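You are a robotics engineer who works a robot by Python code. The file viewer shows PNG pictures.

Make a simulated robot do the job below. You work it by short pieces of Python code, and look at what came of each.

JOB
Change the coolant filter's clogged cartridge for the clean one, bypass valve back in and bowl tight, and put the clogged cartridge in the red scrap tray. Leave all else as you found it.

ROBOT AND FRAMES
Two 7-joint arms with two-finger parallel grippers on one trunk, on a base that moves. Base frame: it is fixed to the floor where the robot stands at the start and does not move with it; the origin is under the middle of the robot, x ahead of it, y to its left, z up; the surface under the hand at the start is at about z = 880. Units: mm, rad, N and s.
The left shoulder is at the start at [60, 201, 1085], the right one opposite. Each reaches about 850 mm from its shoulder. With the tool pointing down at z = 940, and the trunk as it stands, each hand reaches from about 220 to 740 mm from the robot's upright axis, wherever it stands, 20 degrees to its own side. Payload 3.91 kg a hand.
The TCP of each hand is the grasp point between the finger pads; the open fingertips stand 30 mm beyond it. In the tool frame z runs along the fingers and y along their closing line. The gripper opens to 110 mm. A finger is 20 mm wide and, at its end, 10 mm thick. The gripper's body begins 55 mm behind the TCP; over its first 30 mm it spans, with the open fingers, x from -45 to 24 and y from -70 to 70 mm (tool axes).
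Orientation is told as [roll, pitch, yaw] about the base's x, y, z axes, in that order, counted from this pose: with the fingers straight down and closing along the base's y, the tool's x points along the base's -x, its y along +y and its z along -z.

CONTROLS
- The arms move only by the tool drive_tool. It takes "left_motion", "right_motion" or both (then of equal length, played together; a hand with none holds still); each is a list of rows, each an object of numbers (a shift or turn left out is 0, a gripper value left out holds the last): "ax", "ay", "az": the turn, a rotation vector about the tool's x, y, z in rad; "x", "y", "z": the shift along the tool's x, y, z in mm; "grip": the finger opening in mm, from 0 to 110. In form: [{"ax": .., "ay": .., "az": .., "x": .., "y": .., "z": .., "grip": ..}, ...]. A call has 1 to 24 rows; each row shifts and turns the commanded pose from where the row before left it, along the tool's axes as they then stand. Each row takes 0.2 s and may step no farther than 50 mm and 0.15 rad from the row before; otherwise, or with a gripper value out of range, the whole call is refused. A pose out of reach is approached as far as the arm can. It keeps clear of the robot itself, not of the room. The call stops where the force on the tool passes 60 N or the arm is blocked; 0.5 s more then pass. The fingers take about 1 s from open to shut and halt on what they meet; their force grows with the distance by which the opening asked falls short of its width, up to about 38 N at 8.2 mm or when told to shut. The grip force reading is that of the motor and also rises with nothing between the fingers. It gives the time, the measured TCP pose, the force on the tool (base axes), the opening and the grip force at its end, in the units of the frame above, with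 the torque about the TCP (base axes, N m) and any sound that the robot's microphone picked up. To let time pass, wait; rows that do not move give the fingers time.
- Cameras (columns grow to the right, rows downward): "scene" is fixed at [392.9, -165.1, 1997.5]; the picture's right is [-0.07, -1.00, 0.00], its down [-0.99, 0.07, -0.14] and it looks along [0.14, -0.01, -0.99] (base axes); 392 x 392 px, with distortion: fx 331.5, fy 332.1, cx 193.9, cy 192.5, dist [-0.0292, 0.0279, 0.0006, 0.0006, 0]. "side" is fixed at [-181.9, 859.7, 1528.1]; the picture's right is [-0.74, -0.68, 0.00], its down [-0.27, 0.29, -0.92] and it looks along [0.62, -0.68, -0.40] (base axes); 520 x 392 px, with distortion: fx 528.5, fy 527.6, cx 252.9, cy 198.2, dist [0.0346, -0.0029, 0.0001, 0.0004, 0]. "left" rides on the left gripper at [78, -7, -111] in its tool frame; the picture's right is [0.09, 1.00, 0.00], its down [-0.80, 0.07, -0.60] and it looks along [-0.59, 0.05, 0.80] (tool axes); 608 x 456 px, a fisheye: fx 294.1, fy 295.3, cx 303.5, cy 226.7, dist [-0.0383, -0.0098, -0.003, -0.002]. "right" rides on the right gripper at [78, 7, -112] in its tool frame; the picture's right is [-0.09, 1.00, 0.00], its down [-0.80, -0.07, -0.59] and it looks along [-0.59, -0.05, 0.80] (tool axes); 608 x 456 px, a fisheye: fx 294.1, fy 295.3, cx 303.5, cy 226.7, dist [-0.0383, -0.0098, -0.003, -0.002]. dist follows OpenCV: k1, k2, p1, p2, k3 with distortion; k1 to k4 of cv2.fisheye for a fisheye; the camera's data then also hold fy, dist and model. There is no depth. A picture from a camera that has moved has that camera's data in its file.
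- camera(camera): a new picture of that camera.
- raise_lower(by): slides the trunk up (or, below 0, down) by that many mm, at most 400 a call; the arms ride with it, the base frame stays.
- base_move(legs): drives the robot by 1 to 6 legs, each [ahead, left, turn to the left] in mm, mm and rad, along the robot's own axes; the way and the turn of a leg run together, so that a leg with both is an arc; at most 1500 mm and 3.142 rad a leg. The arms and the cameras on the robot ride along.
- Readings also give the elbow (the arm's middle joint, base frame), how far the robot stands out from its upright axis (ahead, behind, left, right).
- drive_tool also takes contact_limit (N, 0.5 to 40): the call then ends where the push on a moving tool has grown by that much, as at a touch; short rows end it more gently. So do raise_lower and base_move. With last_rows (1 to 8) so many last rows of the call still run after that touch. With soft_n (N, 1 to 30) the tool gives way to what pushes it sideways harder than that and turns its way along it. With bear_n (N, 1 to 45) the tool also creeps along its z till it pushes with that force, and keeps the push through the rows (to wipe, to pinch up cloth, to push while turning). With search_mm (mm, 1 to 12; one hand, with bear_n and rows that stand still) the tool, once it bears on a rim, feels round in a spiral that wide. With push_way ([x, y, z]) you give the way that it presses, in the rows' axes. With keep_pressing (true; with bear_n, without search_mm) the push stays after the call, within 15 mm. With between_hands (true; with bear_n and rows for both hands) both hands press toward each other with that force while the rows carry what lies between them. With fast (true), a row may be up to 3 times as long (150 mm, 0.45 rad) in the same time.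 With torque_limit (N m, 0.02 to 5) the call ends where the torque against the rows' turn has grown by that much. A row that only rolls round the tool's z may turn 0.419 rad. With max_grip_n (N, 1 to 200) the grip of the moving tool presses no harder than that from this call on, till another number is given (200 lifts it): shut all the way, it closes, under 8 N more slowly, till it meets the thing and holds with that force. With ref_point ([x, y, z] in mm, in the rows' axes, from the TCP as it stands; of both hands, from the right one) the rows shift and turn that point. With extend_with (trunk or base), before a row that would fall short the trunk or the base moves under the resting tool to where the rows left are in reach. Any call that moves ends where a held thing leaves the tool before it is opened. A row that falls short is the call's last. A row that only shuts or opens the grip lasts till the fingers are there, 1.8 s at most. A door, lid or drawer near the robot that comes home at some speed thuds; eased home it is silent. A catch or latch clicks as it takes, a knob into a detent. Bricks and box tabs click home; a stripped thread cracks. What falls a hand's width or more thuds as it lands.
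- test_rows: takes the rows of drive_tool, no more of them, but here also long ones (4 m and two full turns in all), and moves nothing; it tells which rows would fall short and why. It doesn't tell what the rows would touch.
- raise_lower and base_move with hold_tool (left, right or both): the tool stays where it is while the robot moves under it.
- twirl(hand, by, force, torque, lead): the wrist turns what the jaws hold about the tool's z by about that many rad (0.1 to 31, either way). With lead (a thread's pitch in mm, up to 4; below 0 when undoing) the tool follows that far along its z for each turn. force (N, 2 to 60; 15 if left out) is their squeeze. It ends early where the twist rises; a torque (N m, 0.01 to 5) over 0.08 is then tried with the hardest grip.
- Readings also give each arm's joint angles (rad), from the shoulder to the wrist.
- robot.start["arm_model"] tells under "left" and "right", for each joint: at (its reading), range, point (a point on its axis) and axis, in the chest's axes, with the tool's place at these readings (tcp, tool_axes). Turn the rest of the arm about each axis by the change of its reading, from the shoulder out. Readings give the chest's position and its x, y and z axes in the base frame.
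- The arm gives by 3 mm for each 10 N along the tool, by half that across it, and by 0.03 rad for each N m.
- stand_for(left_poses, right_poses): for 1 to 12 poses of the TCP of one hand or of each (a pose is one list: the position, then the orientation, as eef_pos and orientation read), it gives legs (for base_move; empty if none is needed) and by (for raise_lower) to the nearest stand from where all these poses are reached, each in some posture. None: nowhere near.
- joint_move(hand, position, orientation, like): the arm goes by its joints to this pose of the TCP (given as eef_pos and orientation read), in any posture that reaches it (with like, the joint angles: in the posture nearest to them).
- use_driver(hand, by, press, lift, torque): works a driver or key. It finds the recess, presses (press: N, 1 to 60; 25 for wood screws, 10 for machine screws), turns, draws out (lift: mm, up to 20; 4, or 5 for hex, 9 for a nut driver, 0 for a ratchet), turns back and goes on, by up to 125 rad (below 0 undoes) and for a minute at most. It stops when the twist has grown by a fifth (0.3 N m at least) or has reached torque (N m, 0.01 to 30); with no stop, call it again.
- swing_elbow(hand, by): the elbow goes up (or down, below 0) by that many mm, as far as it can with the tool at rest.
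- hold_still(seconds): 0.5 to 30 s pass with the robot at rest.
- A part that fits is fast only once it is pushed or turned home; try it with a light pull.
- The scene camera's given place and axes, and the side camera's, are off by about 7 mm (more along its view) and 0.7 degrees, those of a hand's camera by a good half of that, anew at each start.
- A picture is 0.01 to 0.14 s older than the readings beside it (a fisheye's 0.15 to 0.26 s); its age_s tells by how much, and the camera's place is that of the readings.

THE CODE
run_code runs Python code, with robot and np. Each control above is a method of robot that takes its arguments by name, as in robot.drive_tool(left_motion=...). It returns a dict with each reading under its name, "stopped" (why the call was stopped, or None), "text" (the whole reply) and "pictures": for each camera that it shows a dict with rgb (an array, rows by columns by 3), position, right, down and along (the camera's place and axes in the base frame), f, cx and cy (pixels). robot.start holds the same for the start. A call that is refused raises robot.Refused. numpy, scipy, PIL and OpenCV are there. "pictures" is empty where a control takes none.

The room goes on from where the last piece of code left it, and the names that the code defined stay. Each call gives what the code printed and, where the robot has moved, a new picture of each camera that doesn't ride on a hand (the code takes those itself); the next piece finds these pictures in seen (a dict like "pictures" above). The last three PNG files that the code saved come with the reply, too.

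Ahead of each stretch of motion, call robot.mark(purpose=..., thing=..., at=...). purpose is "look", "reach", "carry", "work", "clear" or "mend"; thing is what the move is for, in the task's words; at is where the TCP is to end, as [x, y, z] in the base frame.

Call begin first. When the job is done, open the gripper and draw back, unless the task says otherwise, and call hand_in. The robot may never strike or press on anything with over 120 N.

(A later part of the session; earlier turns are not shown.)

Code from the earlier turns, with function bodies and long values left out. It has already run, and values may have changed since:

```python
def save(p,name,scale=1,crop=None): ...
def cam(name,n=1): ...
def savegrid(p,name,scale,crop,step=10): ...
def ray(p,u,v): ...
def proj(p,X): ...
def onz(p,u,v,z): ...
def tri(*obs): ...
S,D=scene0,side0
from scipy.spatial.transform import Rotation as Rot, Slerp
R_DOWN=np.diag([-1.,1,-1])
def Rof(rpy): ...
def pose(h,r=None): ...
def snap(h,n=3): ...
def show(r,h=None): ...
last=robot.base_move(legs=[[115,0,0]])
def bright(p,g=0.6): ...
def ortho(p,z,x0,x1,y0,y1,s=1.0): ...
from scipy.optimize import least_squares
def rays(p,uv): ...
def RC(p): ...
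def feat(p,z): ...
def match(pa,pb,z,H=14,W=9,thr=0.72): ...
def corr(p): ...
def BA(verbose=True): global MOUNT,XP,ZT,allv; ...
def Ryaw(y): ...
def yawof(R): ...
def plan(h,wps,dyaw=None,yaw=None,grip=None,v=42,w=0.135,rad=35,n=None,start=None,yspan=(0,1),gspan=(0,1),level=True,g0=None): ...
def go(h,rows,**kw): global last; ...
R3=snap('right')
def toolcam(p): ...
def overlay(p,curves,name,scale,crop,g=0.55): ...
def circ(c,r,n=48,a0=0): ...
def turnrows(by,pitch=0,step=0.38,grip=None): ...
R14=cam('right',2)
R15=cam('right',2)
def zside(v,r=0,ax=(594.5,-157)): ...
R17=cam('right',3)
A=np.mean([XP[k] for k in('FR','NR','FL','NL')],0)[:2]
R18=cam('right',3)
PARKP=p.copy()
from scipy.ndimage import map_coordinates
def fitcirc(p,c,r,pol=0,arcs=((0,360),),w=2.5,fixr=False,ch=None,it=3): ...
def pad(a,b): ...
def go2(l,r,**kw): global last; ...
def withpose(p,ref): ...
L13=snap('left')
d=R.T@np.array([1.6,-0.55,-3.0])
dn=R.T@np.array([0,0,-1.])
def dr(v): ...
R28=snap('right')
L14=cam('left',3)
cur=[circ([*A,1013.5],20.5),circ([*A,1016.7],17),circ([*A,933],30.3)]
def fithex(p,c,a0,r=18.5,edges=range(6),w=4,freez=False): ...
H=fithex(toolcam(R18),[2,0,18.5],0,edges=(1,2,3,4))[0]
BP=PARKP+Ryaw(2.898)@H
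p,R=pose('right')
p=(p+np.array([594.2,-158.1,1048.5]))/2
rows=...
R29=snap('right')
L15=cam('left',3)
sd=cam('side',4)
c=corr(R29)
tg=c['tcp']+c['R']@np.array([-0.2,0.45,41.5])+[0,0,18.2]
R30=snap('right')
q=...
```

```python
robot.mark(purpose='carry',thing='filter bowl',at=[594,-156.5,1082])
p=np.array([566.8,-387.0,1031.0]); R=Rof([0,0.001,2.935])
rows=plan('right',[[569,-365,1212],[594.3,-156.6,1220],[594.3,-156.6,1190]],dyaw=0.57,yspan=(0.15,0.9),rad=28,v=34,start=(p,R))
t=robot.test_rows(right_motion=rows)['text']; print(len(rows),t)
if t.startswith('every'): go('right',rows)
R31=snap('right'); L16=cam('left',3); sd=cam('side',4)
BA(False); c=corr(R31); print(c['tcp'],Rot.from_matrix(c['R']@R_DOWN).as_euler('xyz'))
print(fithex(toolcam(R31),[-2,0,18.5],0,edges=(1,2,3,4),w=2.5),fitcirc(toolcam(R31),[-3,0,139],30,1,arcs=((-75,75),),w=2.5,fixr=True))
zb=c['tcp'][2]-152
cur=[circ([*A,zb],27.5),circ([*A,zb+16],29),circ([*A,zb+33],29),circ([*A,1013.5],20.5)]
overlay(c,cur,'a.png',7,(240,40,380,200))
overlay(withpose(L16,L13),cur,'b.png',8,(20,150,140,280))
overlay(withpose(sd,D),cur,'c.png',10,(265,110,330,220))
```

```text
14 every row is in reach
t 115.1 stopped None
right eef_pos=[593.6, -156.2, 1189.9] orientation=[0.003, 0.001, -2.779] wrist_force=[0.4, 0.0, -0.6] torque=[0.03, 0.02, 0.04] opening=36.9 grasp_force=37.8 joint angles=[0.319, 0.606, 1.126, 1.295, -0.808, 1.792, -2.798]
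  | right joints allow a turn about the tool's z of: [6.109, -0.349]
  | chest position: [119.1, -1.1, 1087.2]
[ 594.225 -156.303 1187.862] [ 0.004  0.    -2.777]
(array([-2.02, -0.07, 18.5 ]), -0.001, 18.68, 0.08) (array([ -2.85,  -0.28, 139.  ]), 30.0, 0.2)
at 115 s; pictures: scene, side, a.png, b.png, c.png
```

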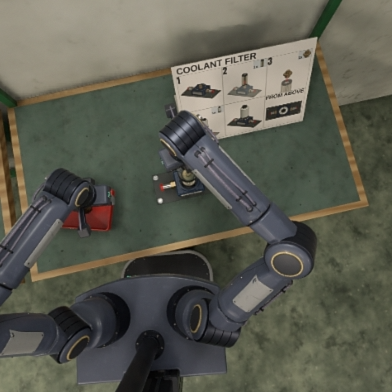

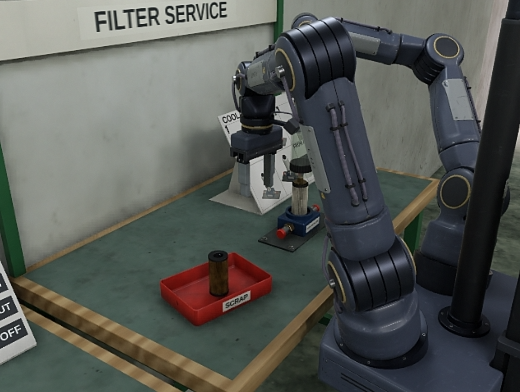

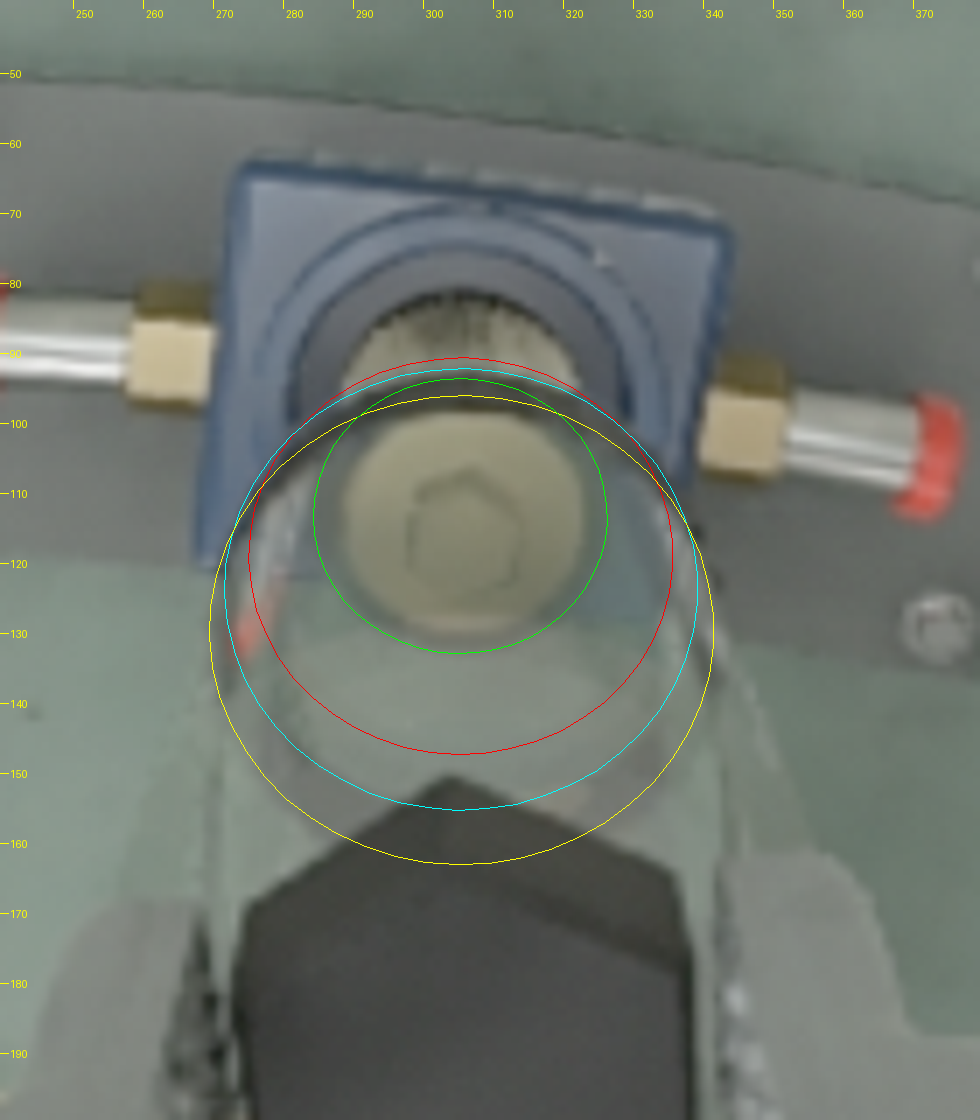

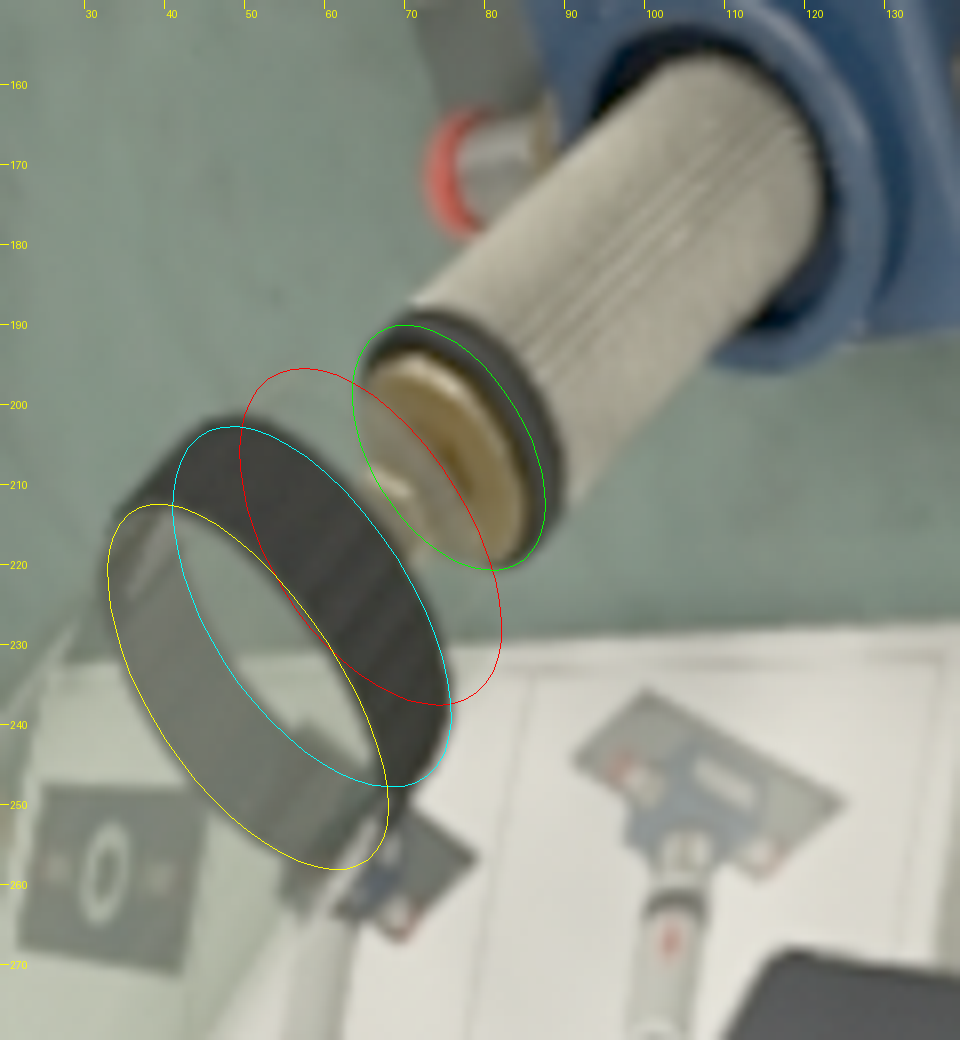

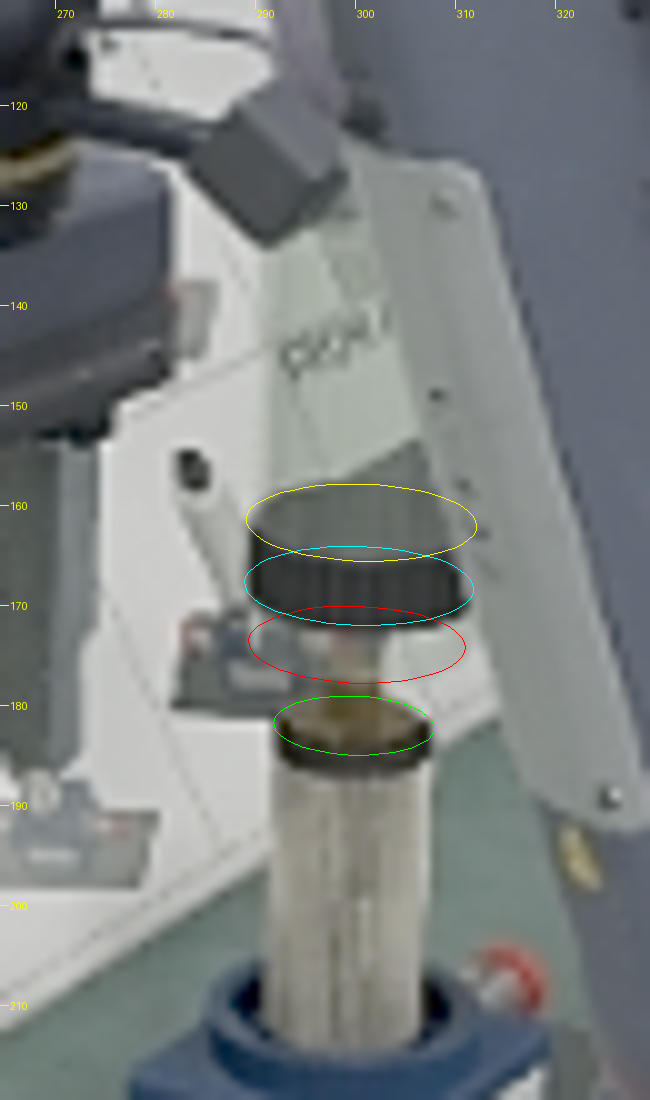

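```python
rows=plan('right',[[594.7,-156.3,1091]],dyaw=0,n=22,start=(c['tcp'],Rof([0.0035,0.0005,-2.778])))
print(robot.test_rows(right_motion=rows)['text'])
go('right',rows,contact_limit=5)
R32=snap('right'); L17=cam('left',3); sd=cam('side',4)
BA(False); c=corr(R32); print(c['tcp'],Rot.from_matrix(c['R']@R_DOWN).as_euler('xyz'))
print(fithex(toolcam(R32),[-2,0,18.5],0,edges=(1,2,3,4),w=2.5),fitcirc(toolcam(R32),[-3,0,139],30,1,arcs=((-75,75),),w=2.5,fixr=True))
zb=c['tcp'][2]-152
cur=[circ([*A,933],30.3),circ([*A,zb+16],29),circ([*A,zb+33],29),circ([*A,c['tcp'][2]-16.8],18.5,6,yawof(c['R']))]
overlay(c,cur,'a.png',6,(230,60,390,240))
overlay(withpose(L17,L13),cur,'b.png',8,(20,130,150,270))
overlay(withpose(sd,D),cur,'c.png',12,(265,150,330,230))
```

```text
every row is in reach
t 119.8 stopped None
right eef_pos=[593.0, -157.2, 1093.2] orientation=[-0.005, 0.001, -2.778] wrist_force=[0.8, -0.4, -1.6] torque=[0.02, -0.01, -0.01] opening=36.9 grasp_force=37.3 joint angles=[0.436, 0.672, 1.103, 1.534, -0.866, 1.553, -2.733]
  | right joints allow a turn about the tool's z of: [6.109, -0.349]
  | chest position: [119.1, -1.1, 1087.0]
[ 595.029 -156.894 1094.617] [ 0.003  0.001 -2.777]
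(array([-2.14, -0.05, 18.5 ]), 0.002, 18.71, 0.08) (array([ -2.83,   0.23, 139.  ]), 30.0, 0.24)
at 120 s; pictures: scene, side, a.png, b.png, c.png
```

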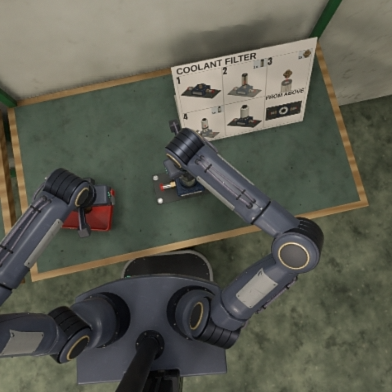

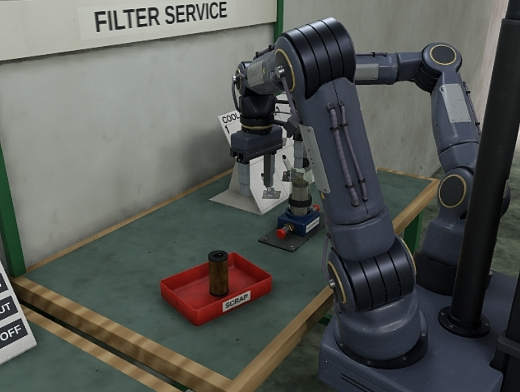

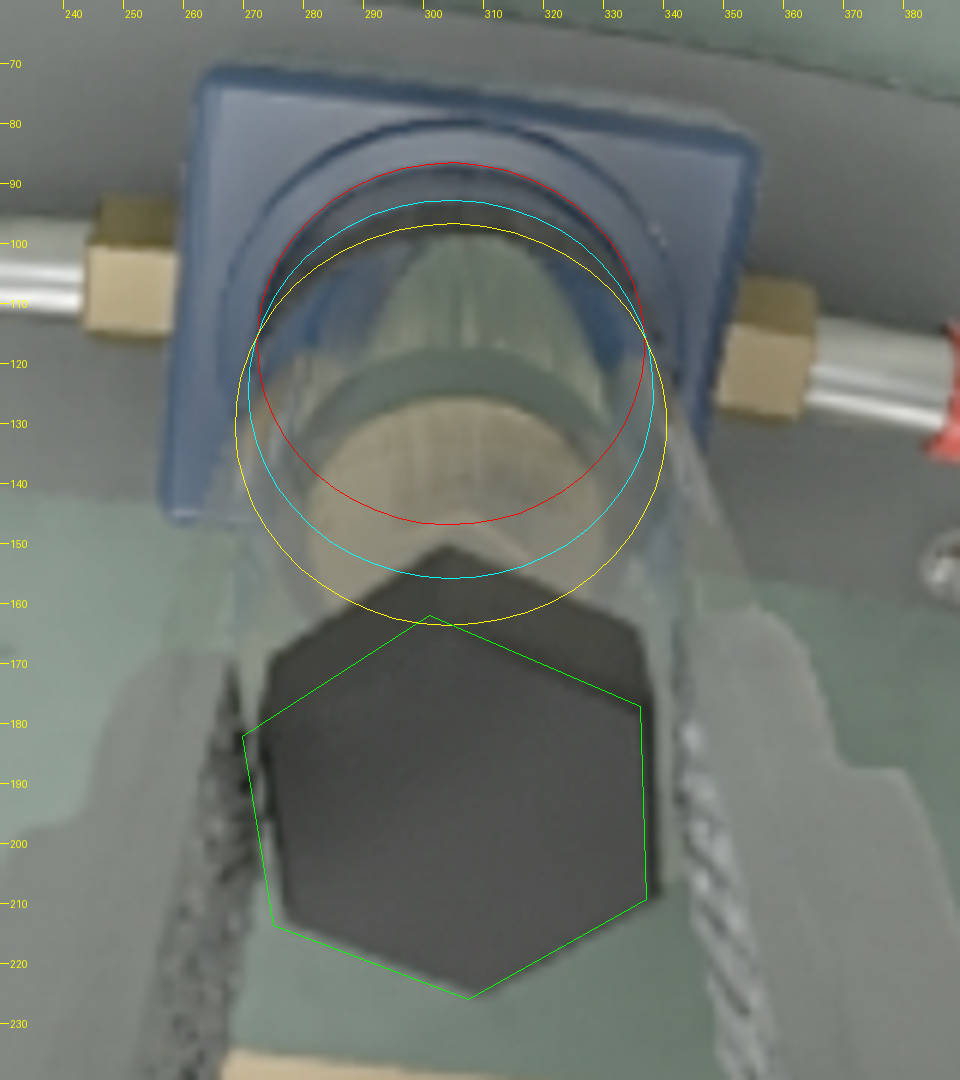

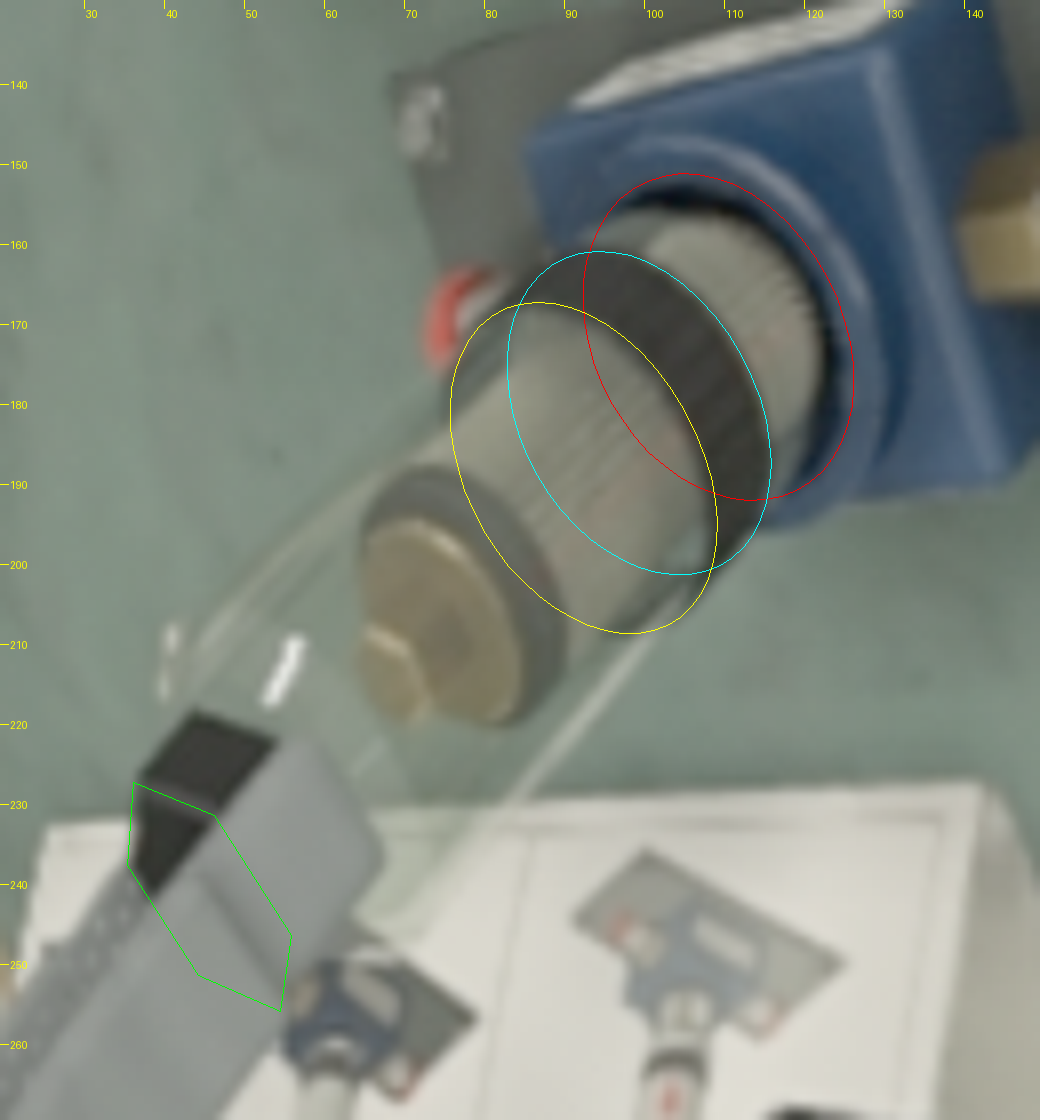

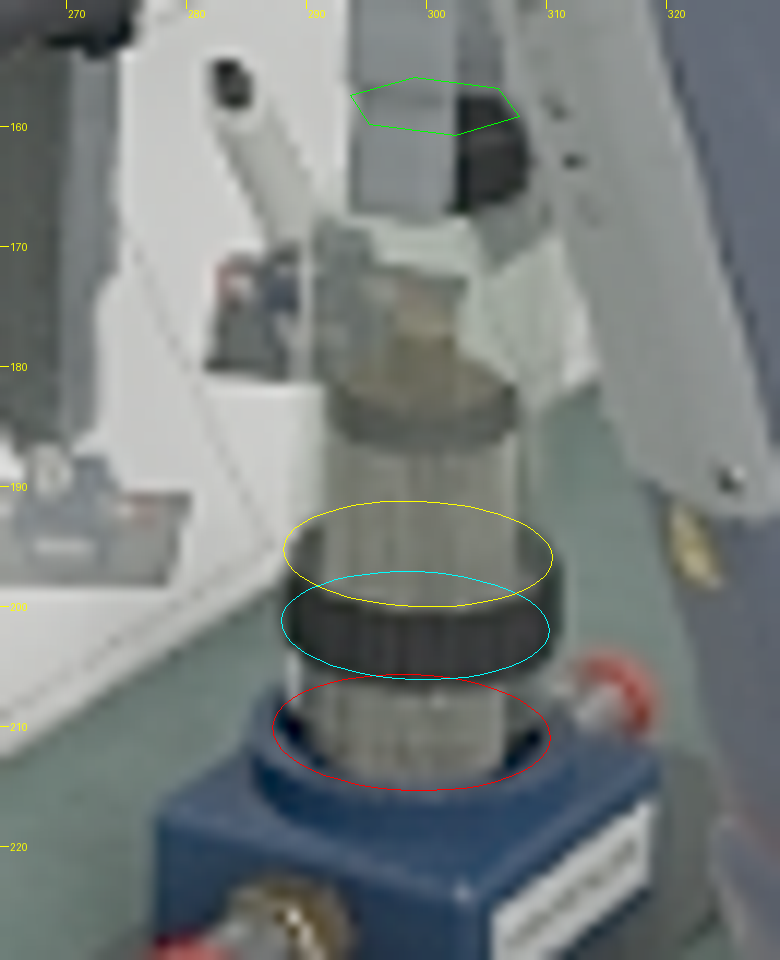

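```python
R=Rof([0.0,0.001,-2.778]); d=R.T@np.array([0.5,1.2,-2.0]); dn=R.T@np.array([0,0,-1.])
go('right',[dr(d)]+[dr(dn*2)]*2+[dr(dn*1.3)]*12,contact_limit=6)
R33=snap('right'); L18=cam('left',3); sd=cam('side',4)
print(fithex(toolcam(R33),[-2,0,18.5],0,edges=(1,2,3,4),w=2.5))
print(sd['rgb'][196:220,296:303].astype(float).mean((1,2)).round())
overlay(toolcam(R33),[circ([0,0,17.7],18.5,6),circ([0,0,31.7],18.5,6)],'a.png',6,(230,60,390,240))
zb=last['right_eef_pos'][2]-152
cur=[circ([*A,933],30.3),circ([*A,zb+16],29),circ([*A,zb+33],29)]
overlay(withpose(L18,L13),cur,'b.png',8,(20,130,150,270))
savegrid(bright(sd),'c.png',9,(250,140,345,260))
```

```text
t 122.1 stopped stopped in row 9 (right hand): the force on the tool changed by as much as was asked; the commanded pose now lies on the row's line, as far along as the tool got
right eef_pos=[593.9, -155.6, 1085.0] orientation=[-0.005, 0.001, -2.778] wrist_force=[-0.5, -2.0, -0.2] torque=[-0.05, -0.01, 0.02] opening=36.9 grasp_force=37.5 joint angles=[0.436, 0.682, 1.091, 1.548, -0.876, 1.531, -2.724]
  | right joints allow a turn about the tool's z of: [6.109, -0.349]
  | chest position: [118.9, -1.3, 1086.9]
  | stopped in row 9 (right hand): the force on the tool changed by as much as was asked; the commanded pose now lies on the row's line, as far along as the tool got
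(array([-2.04, -0.02, 18.5 ]), 0.003, 18.69, 0.07)
[65. 64. 62. 61. 63. 61. 63. 67. 28. 14. 16. 17. 17. 16. 16. 45. 55. 54.
 52. 39. 33. 23. 24. 24.]
at 122 s; pictures: scene, side, a.png, b.png, c.png
```

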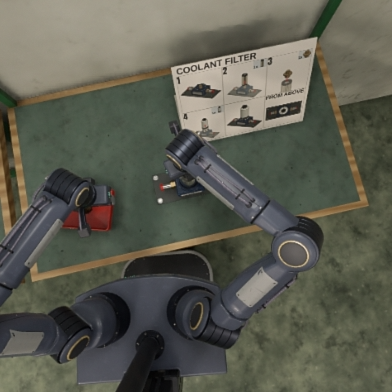

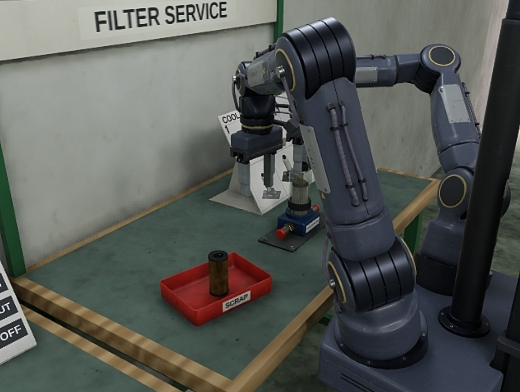

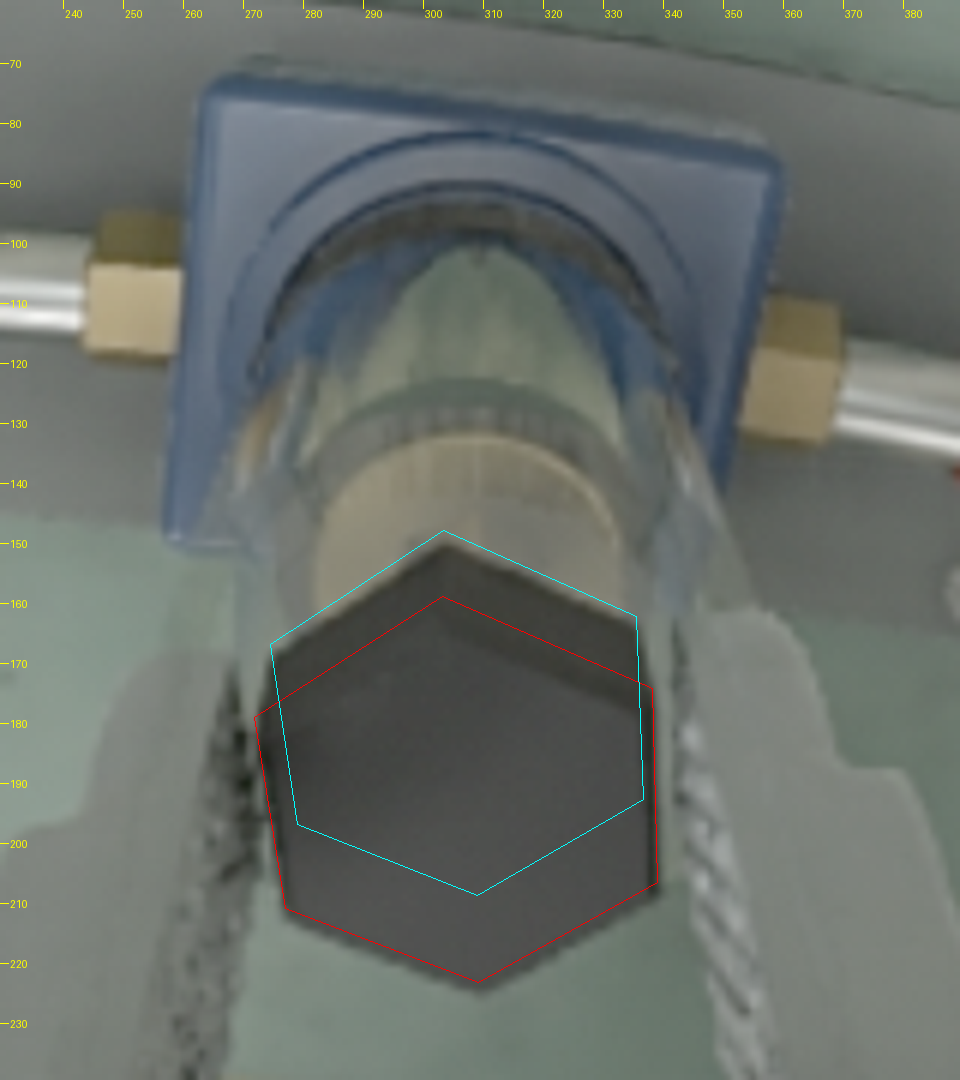

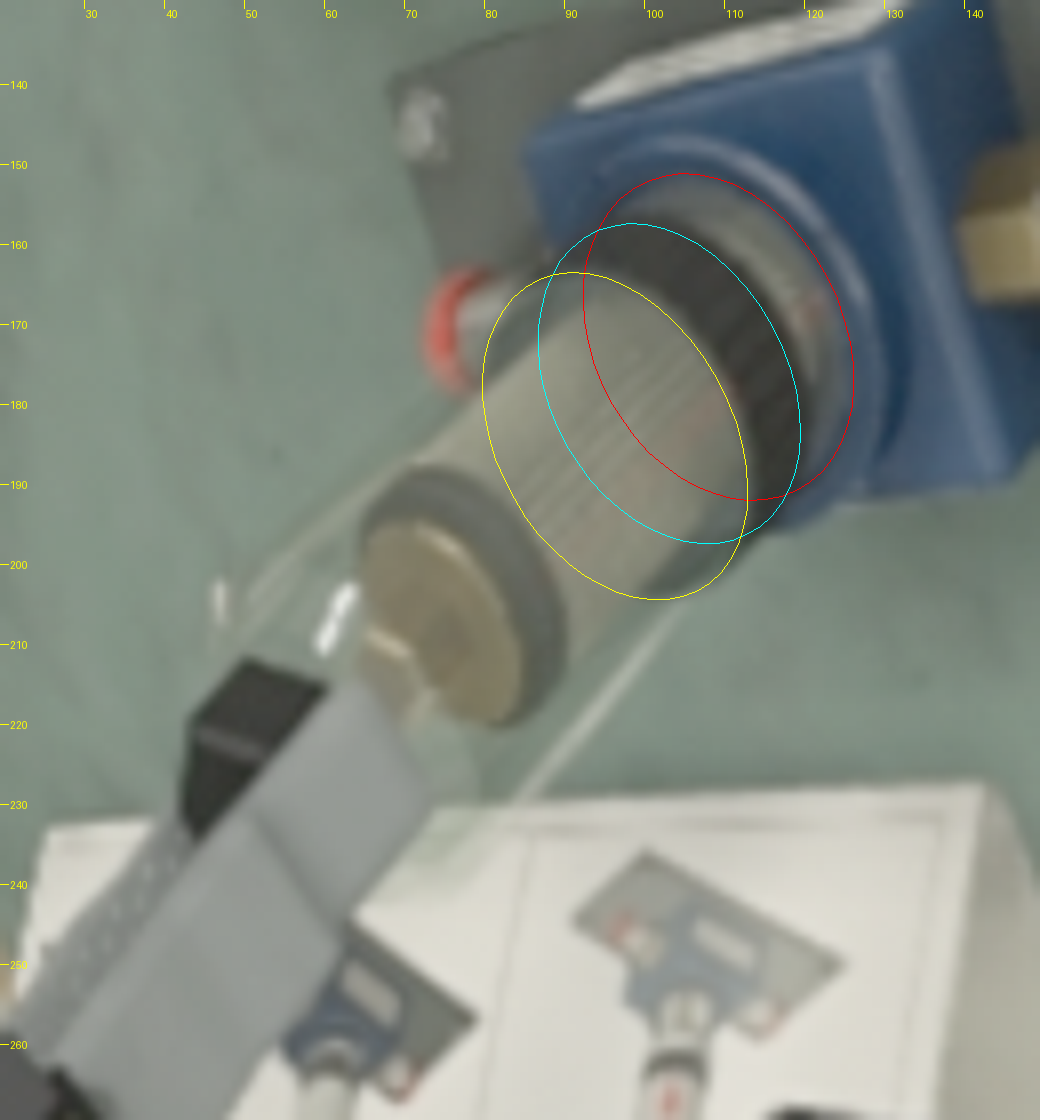

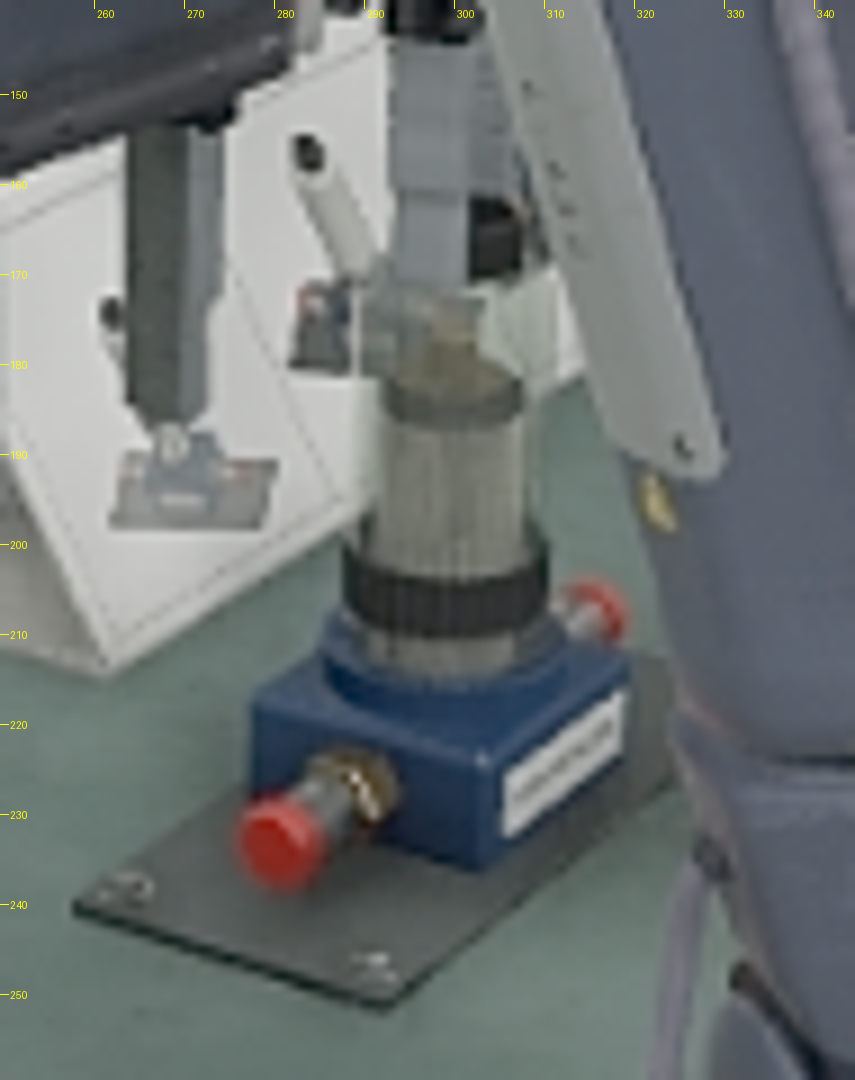

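```python
robot.mark(purpose='work',thing='filter bowl',at=[593.3,-156.6,1075])
def collar():
    sd=cam('side',4); v=sd['rgb'][196:220,296:303].astype(float).mean((1,2)); print(v.round()); return sd
rows=[{'z':1.2,'y':0.3}]+turnrows(5.236,2.0,step=0.33)+[{},{}]
TIN=0
try:
    y0=last['right_orientation'][2]
    go('right',rows,torque_limit=0.5,ref_point=[-1.2,0,0]); TIN+=(y0-last['right_orientation'][2])%(2*np.pi)
except robot.Refused as e: print(e)
R34=cam('right',3); R34['hand']='right'; print(TIN,fithex(toolcam(R34),[-2,0,18.5],0,edges=(1,2,3,4),w=2.5))
sd=collar()
overlay(toolcam(R34),[circ([0,0,17.7],18.5,6),circ([0,0,31.7],18.5,6)],'a.png',6,(230,60,390,240))
savegrid(bright(sd),'c.png',9,(250,140,345,260))
```

```text
t 126.2 stopped None
right eef_pos=[592.9, -155.0, 1081.7] orientation=[-0.004, -0.001, -1.733] wrist_force=[0.3, -2.4, 6.0] torque=[-0.02, 0.29, 0.03] opening=36.9 grasp_force=37.7 joint angles=[-0.199, 0.45, 0.091, 1.553, -0.393, 1.267, 2.161]
  | right joints allow a turn about the tool's z of: [0.873, -5.585]
  | chest position: [118.8, -1.1, 1087.5]
5.238185307179586 (array([-1.99, -0.  , 18.5 ]), 0.002, 18.57, 0.06)
[65. 64. 62. 63. 64. 61. 62. 64. 62. 17. 15. 17. 17. 16. 14. 25. 56. 57.
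 55. 40. 32. 24. 24. 24.]
at 126 s; pictures: scene, side, a.png, c.png
```

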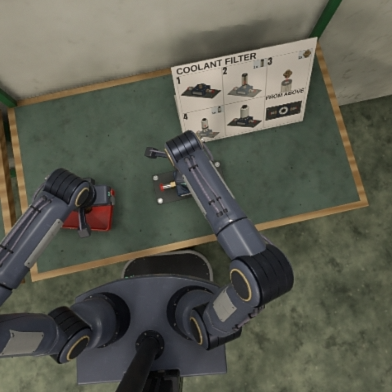

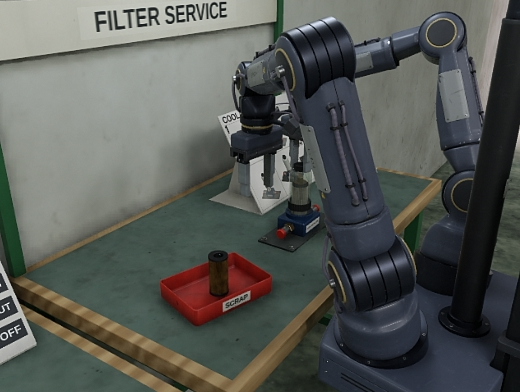

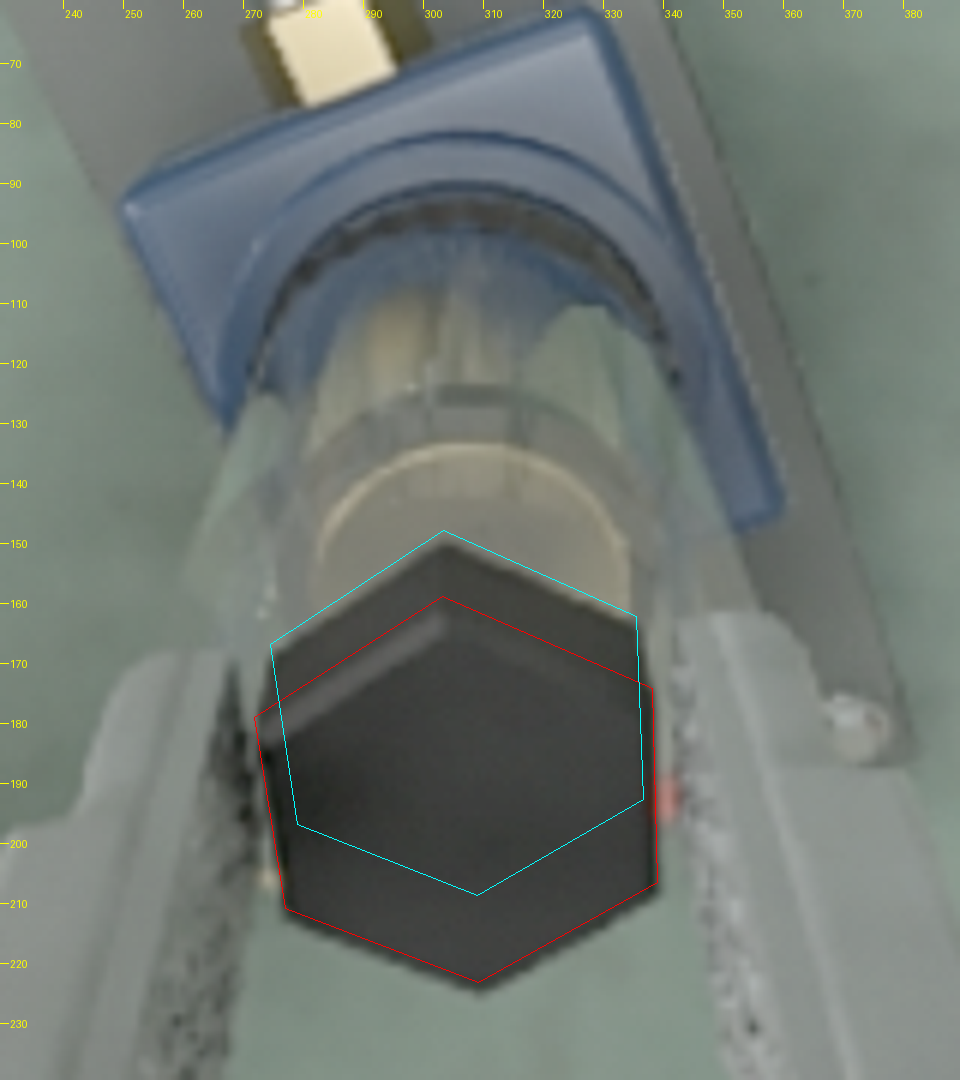

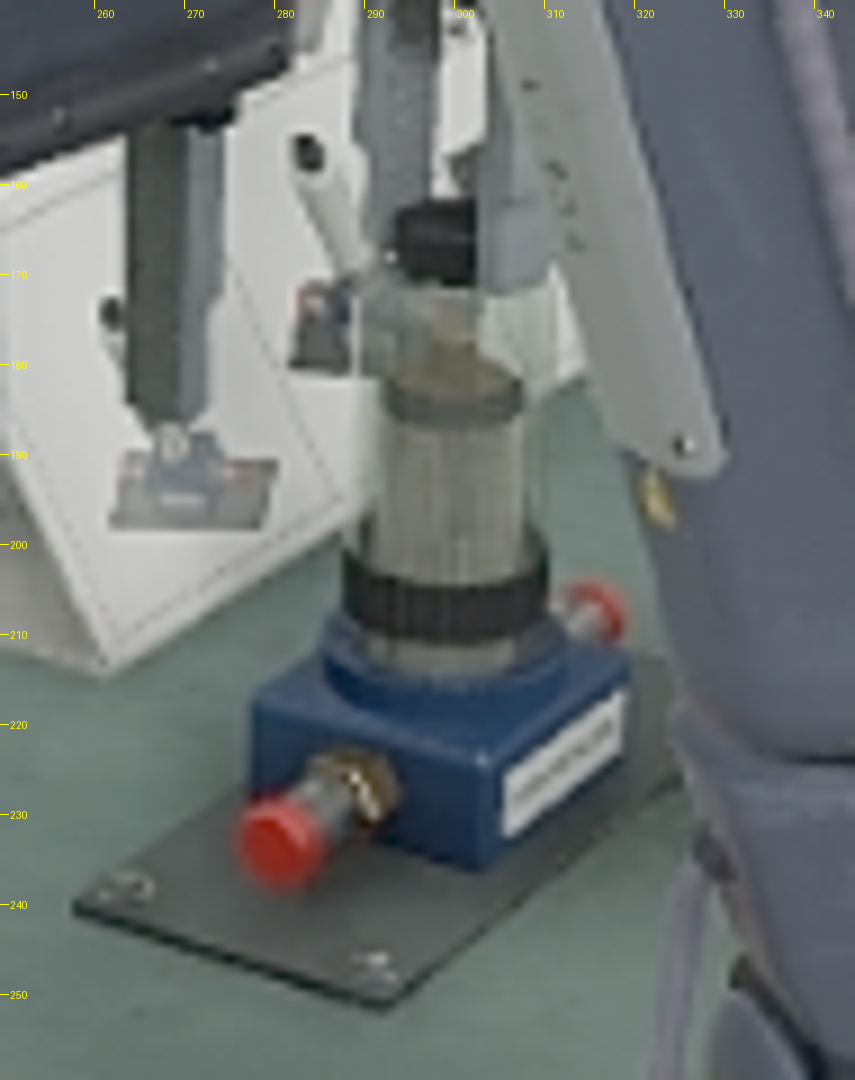

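```python
def hexnow():
    q=cam('right',2); q['hand']='right'; f=fithex(toolcam(q),[0,0,18.5],0,edges=(1,2,3,4),w=3); print('hex',f); return q,f
back=turnrows(-5.236); back[0].update(x=-0.9,z=-0.9); back[1].update(x=-0.9,z=-0.9)
try: go('right',[{'grip':48}]+back+[{'grip':0}])
except robot.Refused as e:
    print(e); go('right',[{'grip':48},{'x':-1.8,'z':-1.8,'az':-0.1}]+turnrows(-5.136)+[{'grip':0}])
q,f=hexnow()
if abs(f[0][0]-0.3)<1.8 and last['right_grasp_force']>30:
    y0=last['right_orientation'][2]
    go('right',turnrows(5.236,2.2),torque_limit=0.5); TIN+=(y0-last['right_orientation'][2])%(2*np.pi)
    q,f=hexnow()
sd=collar(); print(TIN)
overlay(toolcam(q),[circ([0,0,17.7],18.5,6),circ([0,0,31.7],18.5,6)],'a.png',6,(230,60,390,240))
```

```text
t 131.7 stopped None
right eef_pos=[594.1, -155.7, 1082.1] orientation=[0.001, 0.001, -2.772] wrist_force=[2.1, -1.6, 0.1] torque=[0.05, -0.07, 0.01] opening=36.9 grasp_force=38.0 joint angles=[0.415, 0.658, 1.04, 1.557, -0.85, 1.503, -2.745]
  | right joints allow a turn about the tool's z of: [6.283, -0.349]
  | chest position: [119.3, -1.3, 1087.5]
hex (array([-1.54, -0.02, 18.5 ]), 0.008, 18.64, 0.06)
[65. 64. 62. 62. 64. 61. 62. 64. 61. 16. 16. 17. 17. 17. 15. 24. 55. 56.
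 54. 39. 28. 24. 24. 24.]
5.238185307179586
at 132 s; pictures: scene, side, a.png
```

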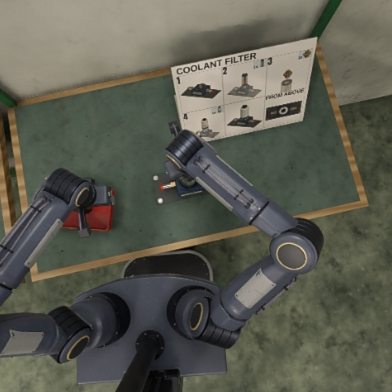

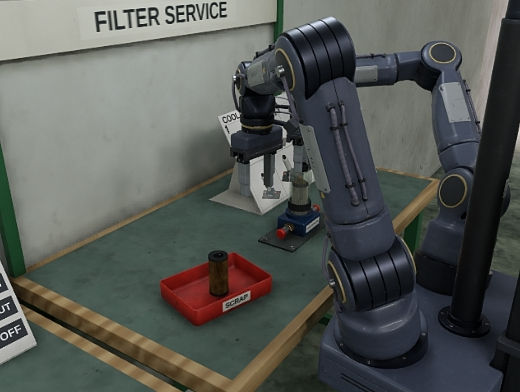

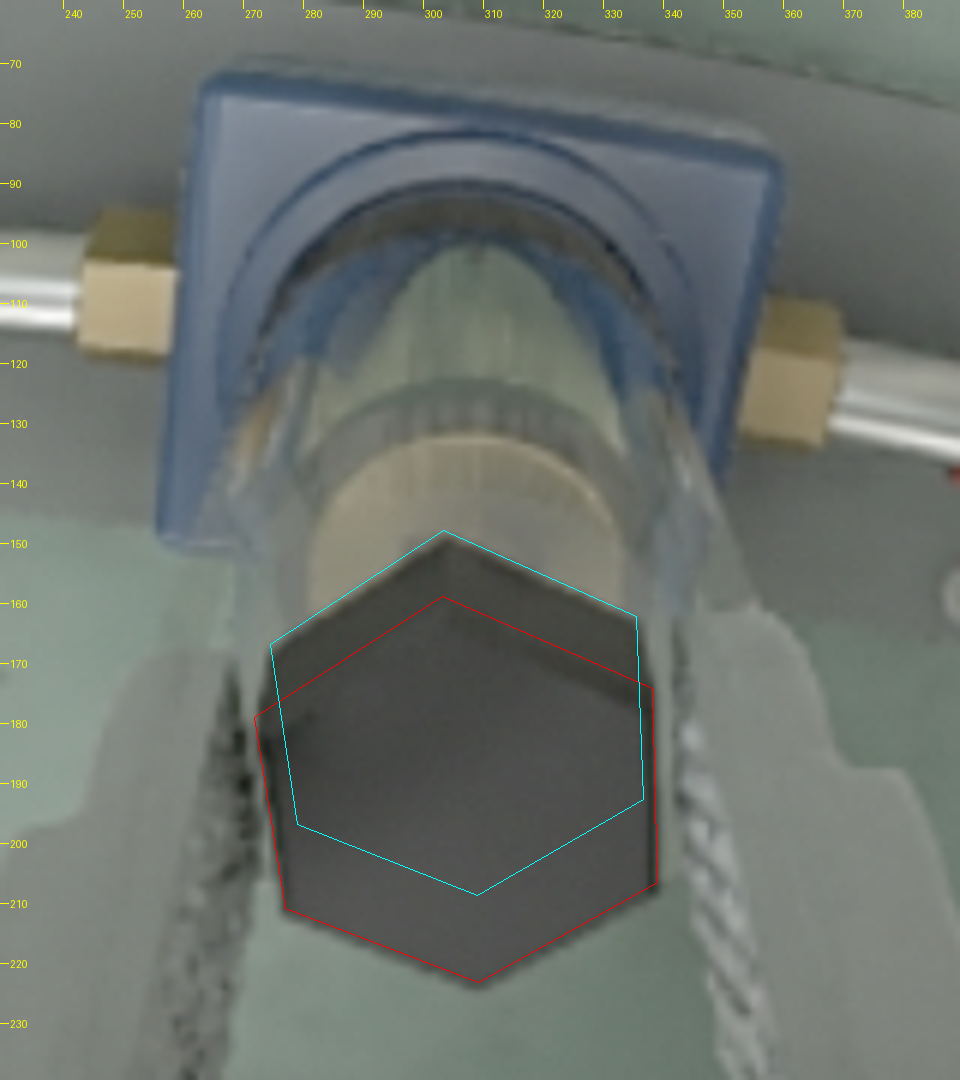

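```python
RP=[-0.7,0,0]
for k in range(3):
    if k>0:
        go('right',[{'grip':48}]+turnrows(-5.236,0.3)+[{'grip':0}],ref_point=RP)
        q,f=hexnow()
        if abs(f[0][0]+1.0)>2.0 or last['right_grasp_force']<30 or abs(last['right_wrist_force'][2])>8: print('check'); break
    y0=last['right_orientation'][2]
    go('right',turnrows(5.236,2.1),torque_limit=0.5,ref_point=RP); TIN+=(y0-last['right_orientation'][2])%(2*np.pi)
    q,f=hexnow(); sd=collar(); print('TIN',TIN)
    if last['stopped'] or np.linalg.norm(last['right_wrist_force'])>14: break
overlay(toolcam(q),[circ([0,0,17.7],18.5,6),circ([0,0,31.7],18.5,6)],'a.png',6,(230,60,390,240))
savegrid(bright(sd),'c.png',9,(250,140,345,260))
```

```text
t 135.1 stopped None
right eef_pos=[593.6, -156.3, 1081.0] orientation=[-0.001, 0.002, -1.734] wrist_force=[3.0, -2.3, 0.0] torque=[-0.01, -0.04, 0.02] opening=36.9 grasp_force=37.7 joint angles=[-0.206, 0.447, 0.077, 1.562, -0.389, 1.257, 2.157]
  | right joints allow a turn about the tool's z of: [1.92, -5.585]
  | chest position: [119.4, -1.2, 1087.3]
hex (array([-1.32, -0.04, 18.5 ]), 0.01, 18.61, 0.06)
[65. 64. 62. 63. 65. 62. 62. 61. 65. 41. 15. 17. 18. 18. 17. 13. 48. 60.
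 56. 40. 32. 24. 24. 24.]
TIN 10.483370614359172
t 140.3 stopped None
right eef_pos=[592.4, -156.9, 1080.9] orientation=[0.001, -0.003, -2.776] wrist_force=[1.6, -1.7, 2.3] torque=[-0.03, -0.01, 0.0] opening=36.9 grasp_force=38.1 joint angles=[0.422, 0.665, 1.052, 1.559, -0.859, 1.508, -2.738]
  | right joints allow a turn about the tool's z of: [6.283, -0.349]
  | chest position: [119.2, -1.3, 1087.5]
hex (array([-0.13,  0.03, 18.5 ]), 0.022, 18.57, 0.07)
t 143.7 stopped None
right eef_pos=[592.6, -157.1, 1079.4] orientation=[0.0, -0.001, -1.736] wrist_force=[2.2, -2.7, 1.2] torque=[-0.05, 0.04, 0.04] opening=36.9 grasp_force=38.0 joint angles=[-0.218, 0.449, 0.059, 1.562, -0.386, 1.255, 2.155]
  | right joints allow a turn about the tool's z of: [1.92, -5.585]
  | chest position: [119.1, -1.0, 1086.9]
hex (array([ 0.02,  0.06, 18.5 ]), 0.018, 18.5, 0.04)
[65. 64. 62. 63. 65. 62. 62. 61. 63. 59. 25. 15. 17. 17. 17. 15. 17. 57.
 51. 38. 29. 24. 24. 24.]
TIN 15.726555921538758
t 149.0 stopped None
right eef_pos=[593.4, -156.3, 1081.2] orientation=[-0.005, -0.001, -2.773] wrist_force=[-1.0, -0.5, 2.3] torque=[-0.02, -0.01, -0.04] opening=36.9 grasp_force=37.8 joint angles=[0.421, 0.661, 1.044, 1.559, -0.85, 1.503, -2.745]
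  | right joints allow a turn about the tool's z of: [6.283, -0.349]
  | chest position: [118.8, -0.9, 1086.9]
hex (array([ 0.67,  0.05, 18.5 ]), 0.032, 18.53, 0.07)
t 152.4 stopped None
right eef_pos=[592.8, -155.9, 1079.0] orientation=[-0.004, -0.002, -1.737] wrist_force=[0.7, -2.5, 2.8] torque=[0.08, 0.26, 0.08] opening=36.9 grasp_force=37.9 joint angles=[-0.204, 0.452, 0.075, 1.562, -0.391, 1.253, 2.159]
  | right joints allow a turn about the tool's z of: [1.92, -5.585]
  | chest position: [119.0, -0.5, 1086.1]
hex (array([ 0.76,  0.1 , 18.5 ]), 0.018, 18.46, 0.04)
[65. 65. 63. 64. 67. 63. 62. 61. 60. 64. 45. 16. 16. 17. 17. 16. 14. 27.
 61. 40. 28. 24. 25. 25.]
TIN 20.973741228718346
at 152 s; pictures: scene, side, a.png, c.png
```

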